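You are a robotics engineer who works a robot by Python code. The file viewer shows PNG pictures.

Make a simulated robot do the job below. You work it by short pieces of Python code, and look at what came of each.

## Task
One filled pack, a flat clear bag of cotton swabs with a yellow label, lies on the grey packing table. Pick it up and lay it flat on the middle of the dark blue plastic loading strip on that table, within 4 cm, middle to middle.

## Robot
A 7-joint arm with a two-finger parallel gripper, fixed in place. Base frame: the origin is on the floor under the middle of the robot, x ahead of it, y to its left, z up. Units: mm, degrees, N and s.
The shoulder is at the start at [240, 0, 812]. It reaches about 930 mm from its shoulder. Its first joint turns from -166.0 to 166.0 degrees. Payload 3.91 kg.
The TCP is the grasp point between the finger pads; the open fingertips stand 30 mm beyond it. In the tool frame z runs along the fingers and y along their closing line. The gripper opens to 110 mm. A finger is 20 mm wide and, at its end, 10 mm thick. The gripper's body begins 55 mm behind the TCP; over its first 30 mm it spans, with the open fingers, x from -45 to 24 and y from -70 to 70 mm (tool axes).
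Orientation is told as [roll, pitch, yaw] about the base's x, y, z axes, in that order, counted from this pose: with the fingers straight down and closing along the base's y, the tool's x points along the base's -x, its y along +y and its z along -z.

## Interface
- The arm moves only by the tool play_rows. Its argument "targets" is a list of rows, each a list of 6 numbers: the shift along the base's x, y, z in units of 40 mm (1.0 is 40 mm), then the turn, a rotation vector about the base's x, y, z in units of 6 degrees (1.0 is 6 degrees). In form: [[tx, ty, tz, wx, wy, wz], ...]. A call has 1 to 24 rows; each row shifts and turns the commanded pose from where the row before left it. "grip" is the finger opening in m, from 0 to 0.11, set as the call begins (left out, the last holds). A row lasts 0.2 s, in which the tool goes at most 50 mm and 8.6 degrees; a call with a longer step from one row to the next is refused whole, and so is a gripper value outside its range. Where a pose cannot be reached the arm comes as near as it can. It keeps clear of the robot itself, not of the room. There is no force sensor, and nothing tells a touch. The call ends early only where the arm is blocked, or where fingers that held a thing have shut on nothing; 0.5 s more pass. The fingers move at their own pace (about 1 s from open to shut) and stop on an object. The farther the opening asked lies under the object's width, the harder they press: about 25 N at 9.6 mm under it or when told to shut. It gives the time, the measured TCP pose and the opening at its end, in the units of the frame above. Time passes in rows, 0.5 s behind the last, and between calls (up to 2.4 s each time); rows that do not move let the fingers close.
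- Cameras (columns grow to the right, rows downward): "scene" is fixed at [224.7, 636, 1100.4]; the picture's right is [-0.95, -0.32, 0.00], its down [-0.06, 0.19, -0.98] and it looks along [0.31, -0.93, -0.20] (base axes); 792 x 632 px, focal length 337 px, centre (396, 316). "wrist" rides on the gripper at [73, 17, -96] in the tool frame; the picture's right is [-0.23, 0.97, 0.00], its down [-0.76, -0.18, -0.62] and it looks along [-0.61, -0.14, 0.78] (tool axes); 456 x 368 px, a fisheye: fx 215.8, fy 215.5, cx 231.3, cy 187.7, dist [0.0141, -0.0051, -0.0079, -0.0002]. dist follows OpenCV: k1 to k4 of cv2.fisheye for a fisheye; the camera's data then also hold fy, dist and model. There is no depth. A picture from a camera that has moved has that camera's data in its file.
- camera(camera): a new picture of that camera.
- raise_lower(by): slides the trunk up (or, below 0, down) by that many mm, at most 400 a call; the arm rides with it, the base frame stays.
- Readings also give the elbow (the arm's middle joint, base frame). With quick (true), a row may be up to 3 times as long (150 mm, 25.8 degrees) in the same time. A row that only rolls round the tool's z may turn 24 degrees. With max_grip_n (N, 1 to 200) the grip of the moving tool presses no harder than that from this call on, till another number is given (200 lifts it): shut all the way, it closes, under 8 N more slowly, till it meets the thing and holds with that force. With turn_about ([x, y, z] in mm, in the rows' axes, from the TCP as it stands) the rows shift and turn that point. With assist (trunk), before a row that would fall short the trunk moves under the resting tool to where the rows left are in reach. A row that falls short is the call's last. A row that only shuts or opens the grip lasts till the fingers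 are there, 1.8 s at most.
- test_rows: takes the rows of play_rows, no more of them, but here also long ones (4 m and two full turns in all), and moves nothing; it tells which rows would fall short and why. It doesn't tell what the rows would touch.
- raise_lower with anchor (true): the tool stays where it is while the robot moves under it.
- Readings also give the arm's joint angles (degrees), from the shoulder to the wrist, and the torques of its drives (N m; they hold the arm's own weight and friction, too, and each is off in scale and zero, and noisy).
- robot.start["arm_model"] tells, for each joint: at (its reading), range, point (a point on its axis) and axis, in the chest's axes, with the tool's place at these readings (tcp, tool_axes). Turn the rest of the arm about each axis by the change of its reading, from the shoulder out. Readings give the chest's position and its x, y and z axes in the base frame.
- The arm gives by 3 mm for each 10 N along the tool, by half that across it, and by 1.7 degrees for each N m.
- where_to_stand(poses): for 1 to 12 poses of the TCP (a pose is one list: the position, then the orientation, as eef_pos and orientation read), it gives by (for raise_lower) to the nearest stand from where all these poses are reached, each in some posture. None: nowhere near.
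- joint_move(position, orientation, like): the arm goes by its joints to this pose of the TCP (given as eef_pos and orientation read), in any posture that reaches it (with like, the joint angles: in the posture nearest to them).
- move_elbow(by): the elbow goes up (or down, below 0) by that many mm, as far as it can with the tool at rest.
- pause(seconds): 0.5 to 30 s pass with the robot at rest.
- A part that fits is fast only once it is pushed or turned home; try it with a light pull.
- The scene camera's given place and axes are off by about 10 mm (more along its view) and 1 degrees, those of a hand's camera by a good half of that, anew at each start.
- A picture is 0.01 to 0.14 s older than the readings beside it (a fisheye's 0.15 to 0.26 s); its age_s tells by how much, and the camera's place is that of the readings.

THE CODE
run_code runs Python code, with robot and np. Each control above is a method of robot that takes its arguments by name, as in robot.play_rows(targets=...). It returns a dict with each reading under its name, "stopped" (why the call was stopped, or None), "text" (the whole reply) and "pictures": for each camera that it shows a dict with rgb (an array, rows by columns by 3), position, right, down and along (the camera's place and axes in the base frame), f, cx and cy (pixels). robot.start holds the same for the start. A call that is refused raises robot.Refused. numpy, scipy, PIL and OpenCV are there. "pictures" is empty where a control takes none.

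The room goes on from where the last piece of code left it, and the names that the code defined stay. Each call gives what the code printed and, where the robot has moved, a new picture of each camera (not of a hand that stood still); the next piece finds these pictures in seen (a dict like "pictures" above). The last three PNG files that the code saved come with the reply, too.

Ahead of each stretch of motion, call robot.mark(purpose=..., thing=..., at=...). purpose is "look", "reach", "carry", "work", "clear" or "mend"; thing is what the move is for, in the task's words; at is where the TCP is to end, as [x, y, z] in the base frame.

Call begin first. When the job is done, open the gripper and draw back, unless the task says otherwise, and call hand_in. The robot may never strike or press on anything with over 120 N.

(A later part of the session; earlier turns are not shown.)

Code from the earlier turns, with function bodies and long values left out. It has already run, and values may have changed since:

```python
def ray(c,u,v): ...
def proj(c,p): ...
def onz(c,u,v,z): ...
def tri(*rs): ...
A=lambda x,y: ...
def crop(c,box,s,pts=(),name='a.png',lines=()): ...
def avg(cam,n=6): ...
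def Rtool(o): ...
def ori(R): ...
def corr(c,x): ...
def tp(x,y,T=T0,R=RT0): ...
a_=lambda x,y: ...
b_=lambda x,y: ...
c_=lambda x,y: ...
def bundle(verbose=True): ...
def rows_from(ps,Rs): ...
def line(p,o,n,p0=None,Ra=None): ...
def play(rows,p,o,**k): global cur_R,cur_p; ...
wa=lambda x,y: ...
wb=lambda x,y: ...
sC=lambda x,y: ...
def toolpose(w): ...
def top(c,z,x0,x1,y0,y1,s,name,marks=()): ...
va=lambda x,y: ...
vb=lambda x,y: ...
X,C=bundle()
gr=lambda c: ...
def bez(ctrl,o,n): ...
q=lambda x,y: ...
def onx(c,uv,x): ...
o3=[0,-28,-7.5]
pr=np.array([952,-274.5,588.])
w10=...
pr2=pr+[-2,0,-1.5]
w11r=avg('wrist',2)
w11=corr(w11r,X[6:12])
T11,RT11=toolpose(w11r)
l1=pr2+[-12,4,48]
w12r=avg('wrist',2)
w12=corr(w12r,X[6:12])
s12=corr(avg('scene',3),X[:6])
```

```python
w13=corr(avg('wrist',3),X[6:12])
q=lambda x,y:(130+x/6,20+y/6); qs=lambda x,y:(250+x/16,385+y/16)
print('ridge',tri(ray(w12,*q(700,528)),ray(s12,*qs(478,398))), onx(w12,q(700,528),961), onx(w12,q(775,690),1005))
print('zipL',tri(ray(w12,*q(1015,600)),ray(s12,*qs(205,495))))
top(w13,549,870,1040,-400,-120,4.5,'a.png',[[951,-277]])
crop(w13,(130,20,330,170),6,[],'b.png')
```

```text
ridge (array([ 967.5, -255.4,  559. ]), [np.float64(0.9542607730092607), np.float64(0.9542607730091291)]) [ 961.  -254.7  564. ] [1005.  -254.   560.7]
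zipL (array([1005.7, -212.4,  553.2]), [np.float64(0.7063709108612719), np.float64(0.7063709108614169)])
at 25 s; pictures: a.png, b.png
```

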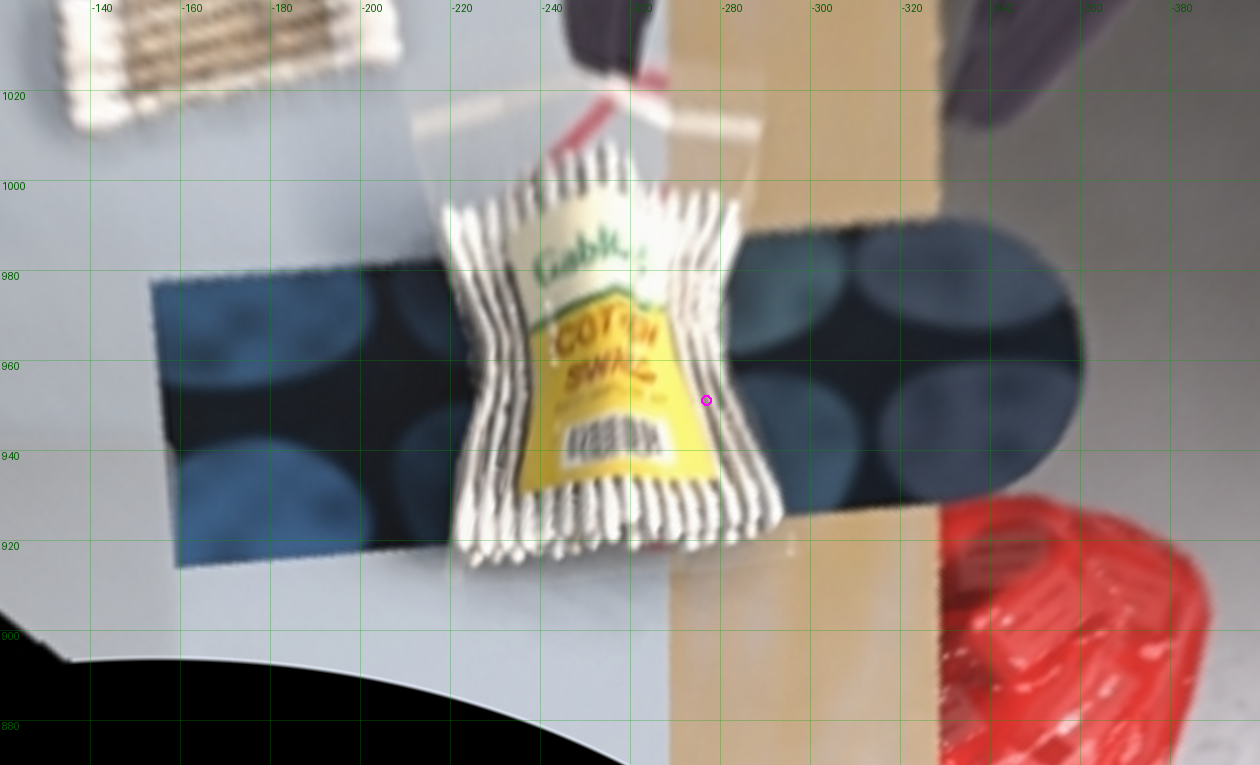

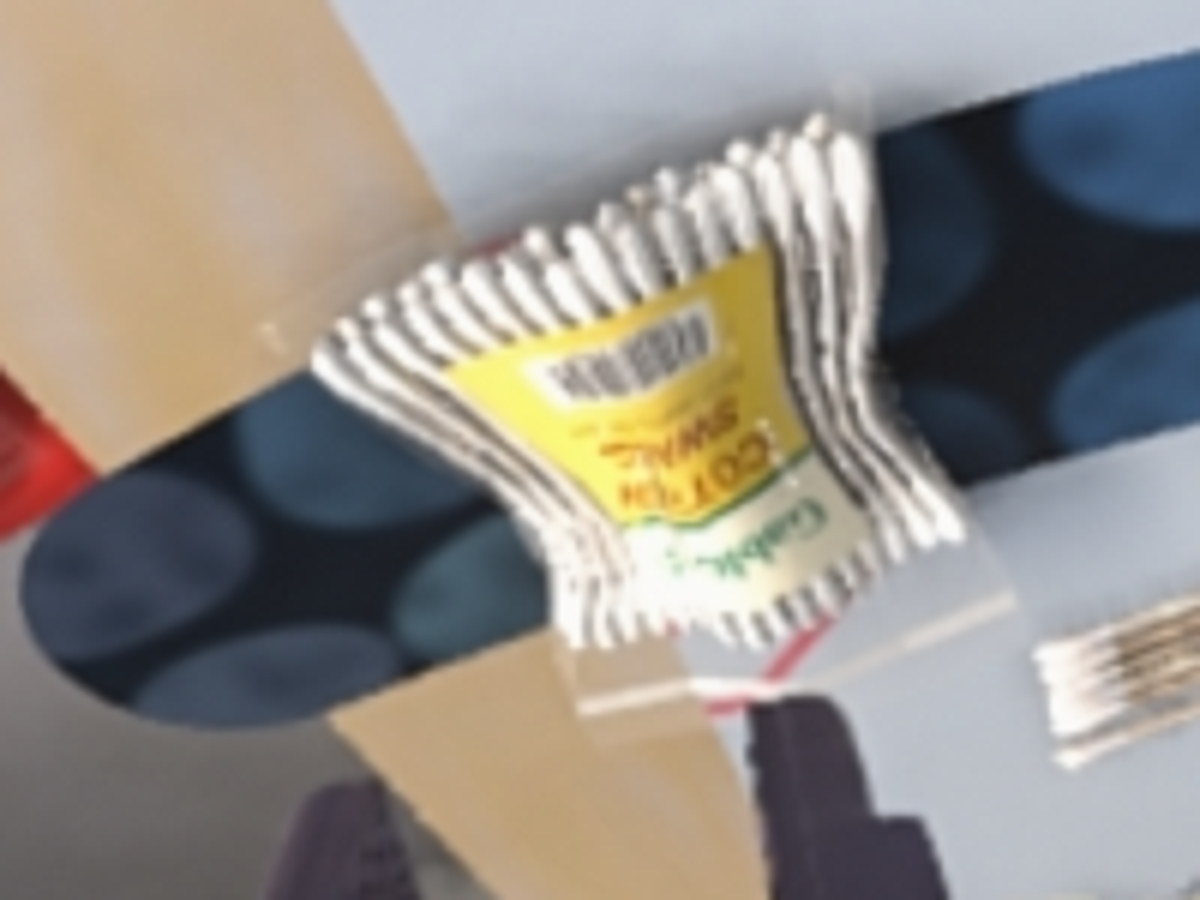

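```python
l2=np.array([890,-255,725.])
t=robot.test_rows(targets=line(l2,o3,6))['text']; print(t)
if t.startswith('every'):
    robot.mark(purpose='clear',thing='filled pack of cotton swabs',at=list(map(float,l2)))
    play(line(l2,o3,6),l2,o3,grip=0.11)
    w14=corr(avg('wrist',3),X[6:12]); s14=corr(avg('scene',3),X[:6])
    top(w14,552,860,1100,-400,-60,3.6,'a.png',[])
    crop(s14,(150,360,350,500),7,[],'b.png')
```

```text
every row is in reach
time_s: 27.0
eef_pos: [889.5, -255.9, 726.7]
orientation: [-0.1, -28.4, -7.2]
grip_width: 110.0
joint angles: [61.7, 94.1, -81.1, 75.9, -98.9, 73.2, -157.4]
joint torques: [-0.04, 19.55, 8.79, 0.22, -0.09, -0.46, -0.05]
elbow: [440.5, -301.2, 844.1]
joints allow a turn about the tool's z of: [360.0, -10.0]
trunk travel left (down, up): [-327.0, 355.0]
chest position: [139.9, -0.3, 814.0]
chest axes: [[1.0, 0.0, 0.0001], [0.0, 1.0, 0.0], [-0.0001, 0.0, 1.0]]
at 27 s; pictures: scene, wrist, a.png, b.png
```

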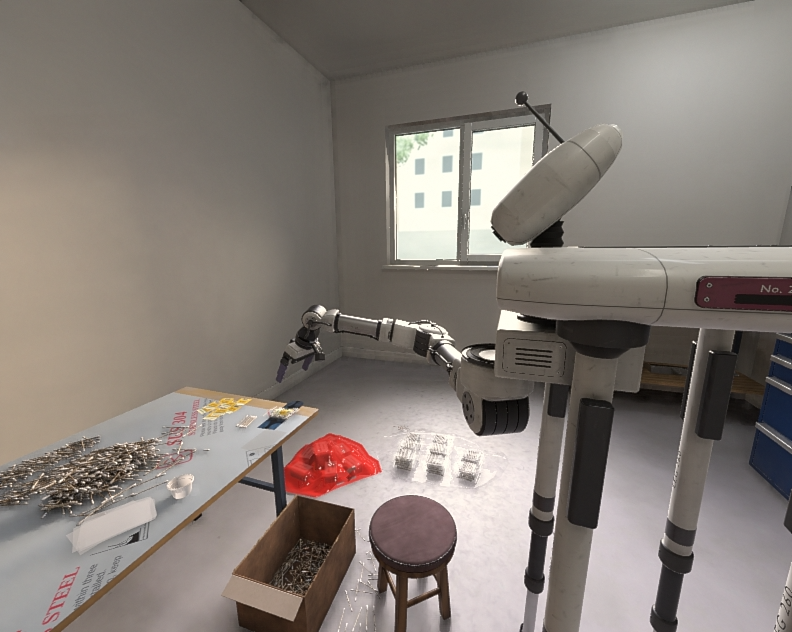

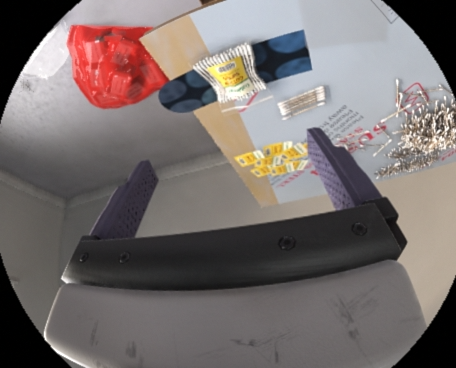

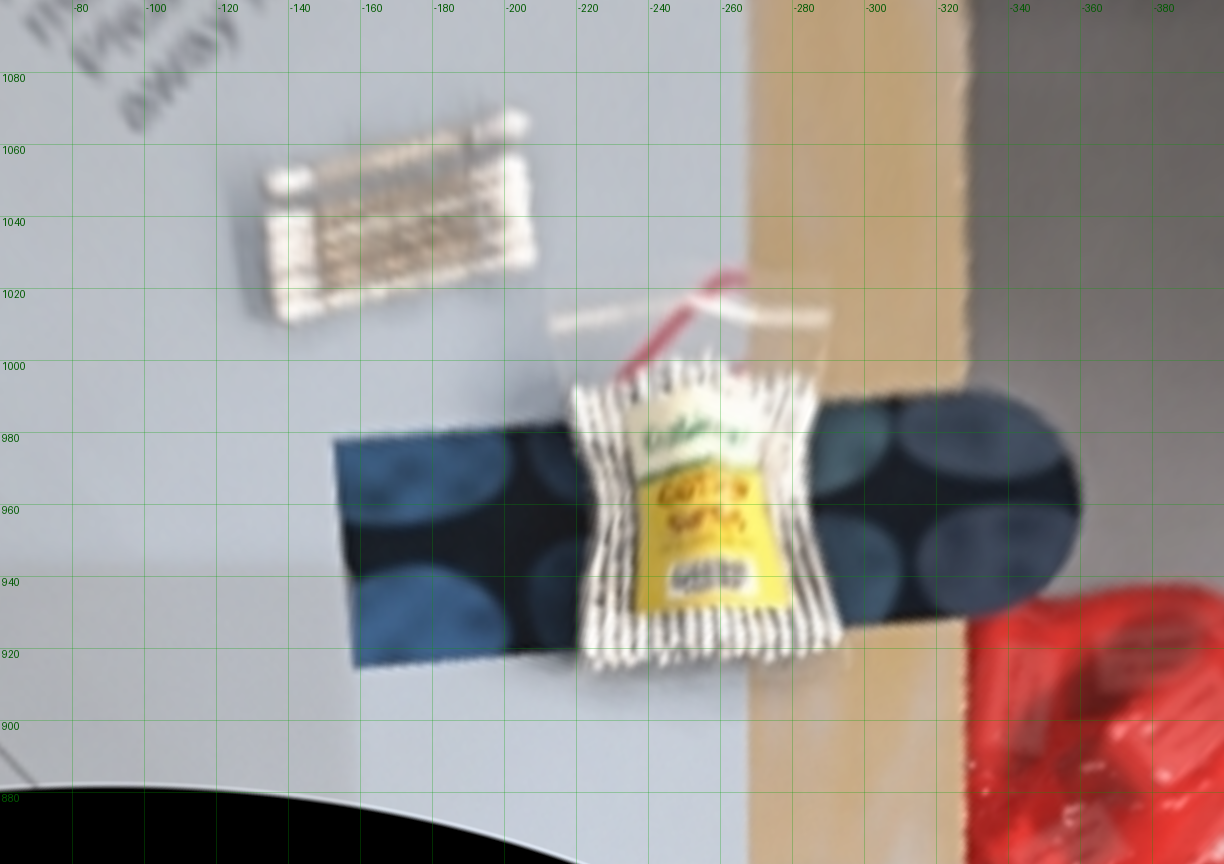

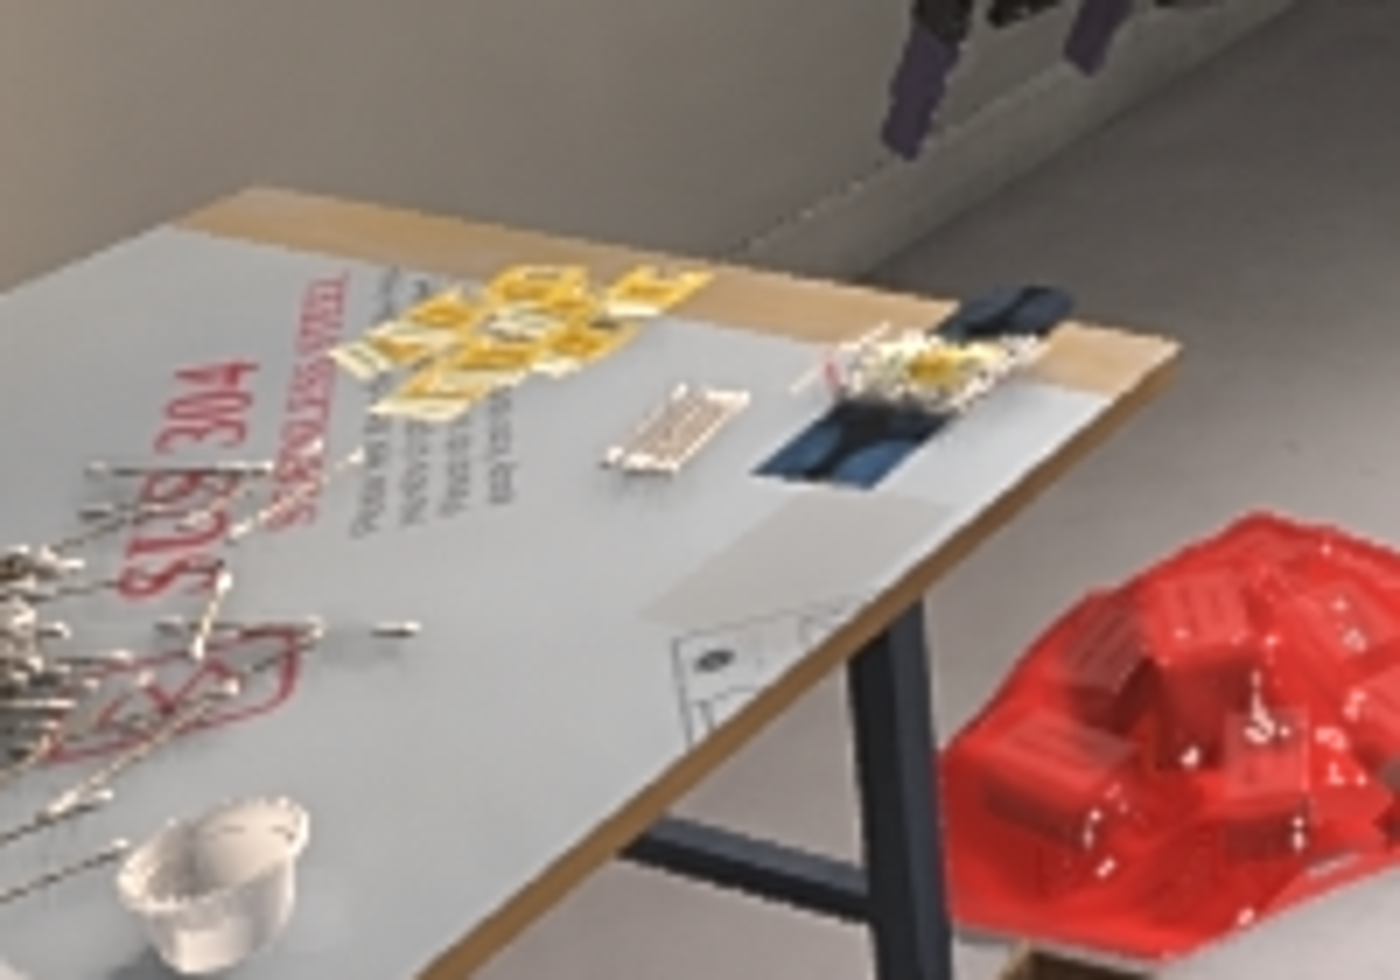

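Request:
hand_in()

```text
Handed in.
```

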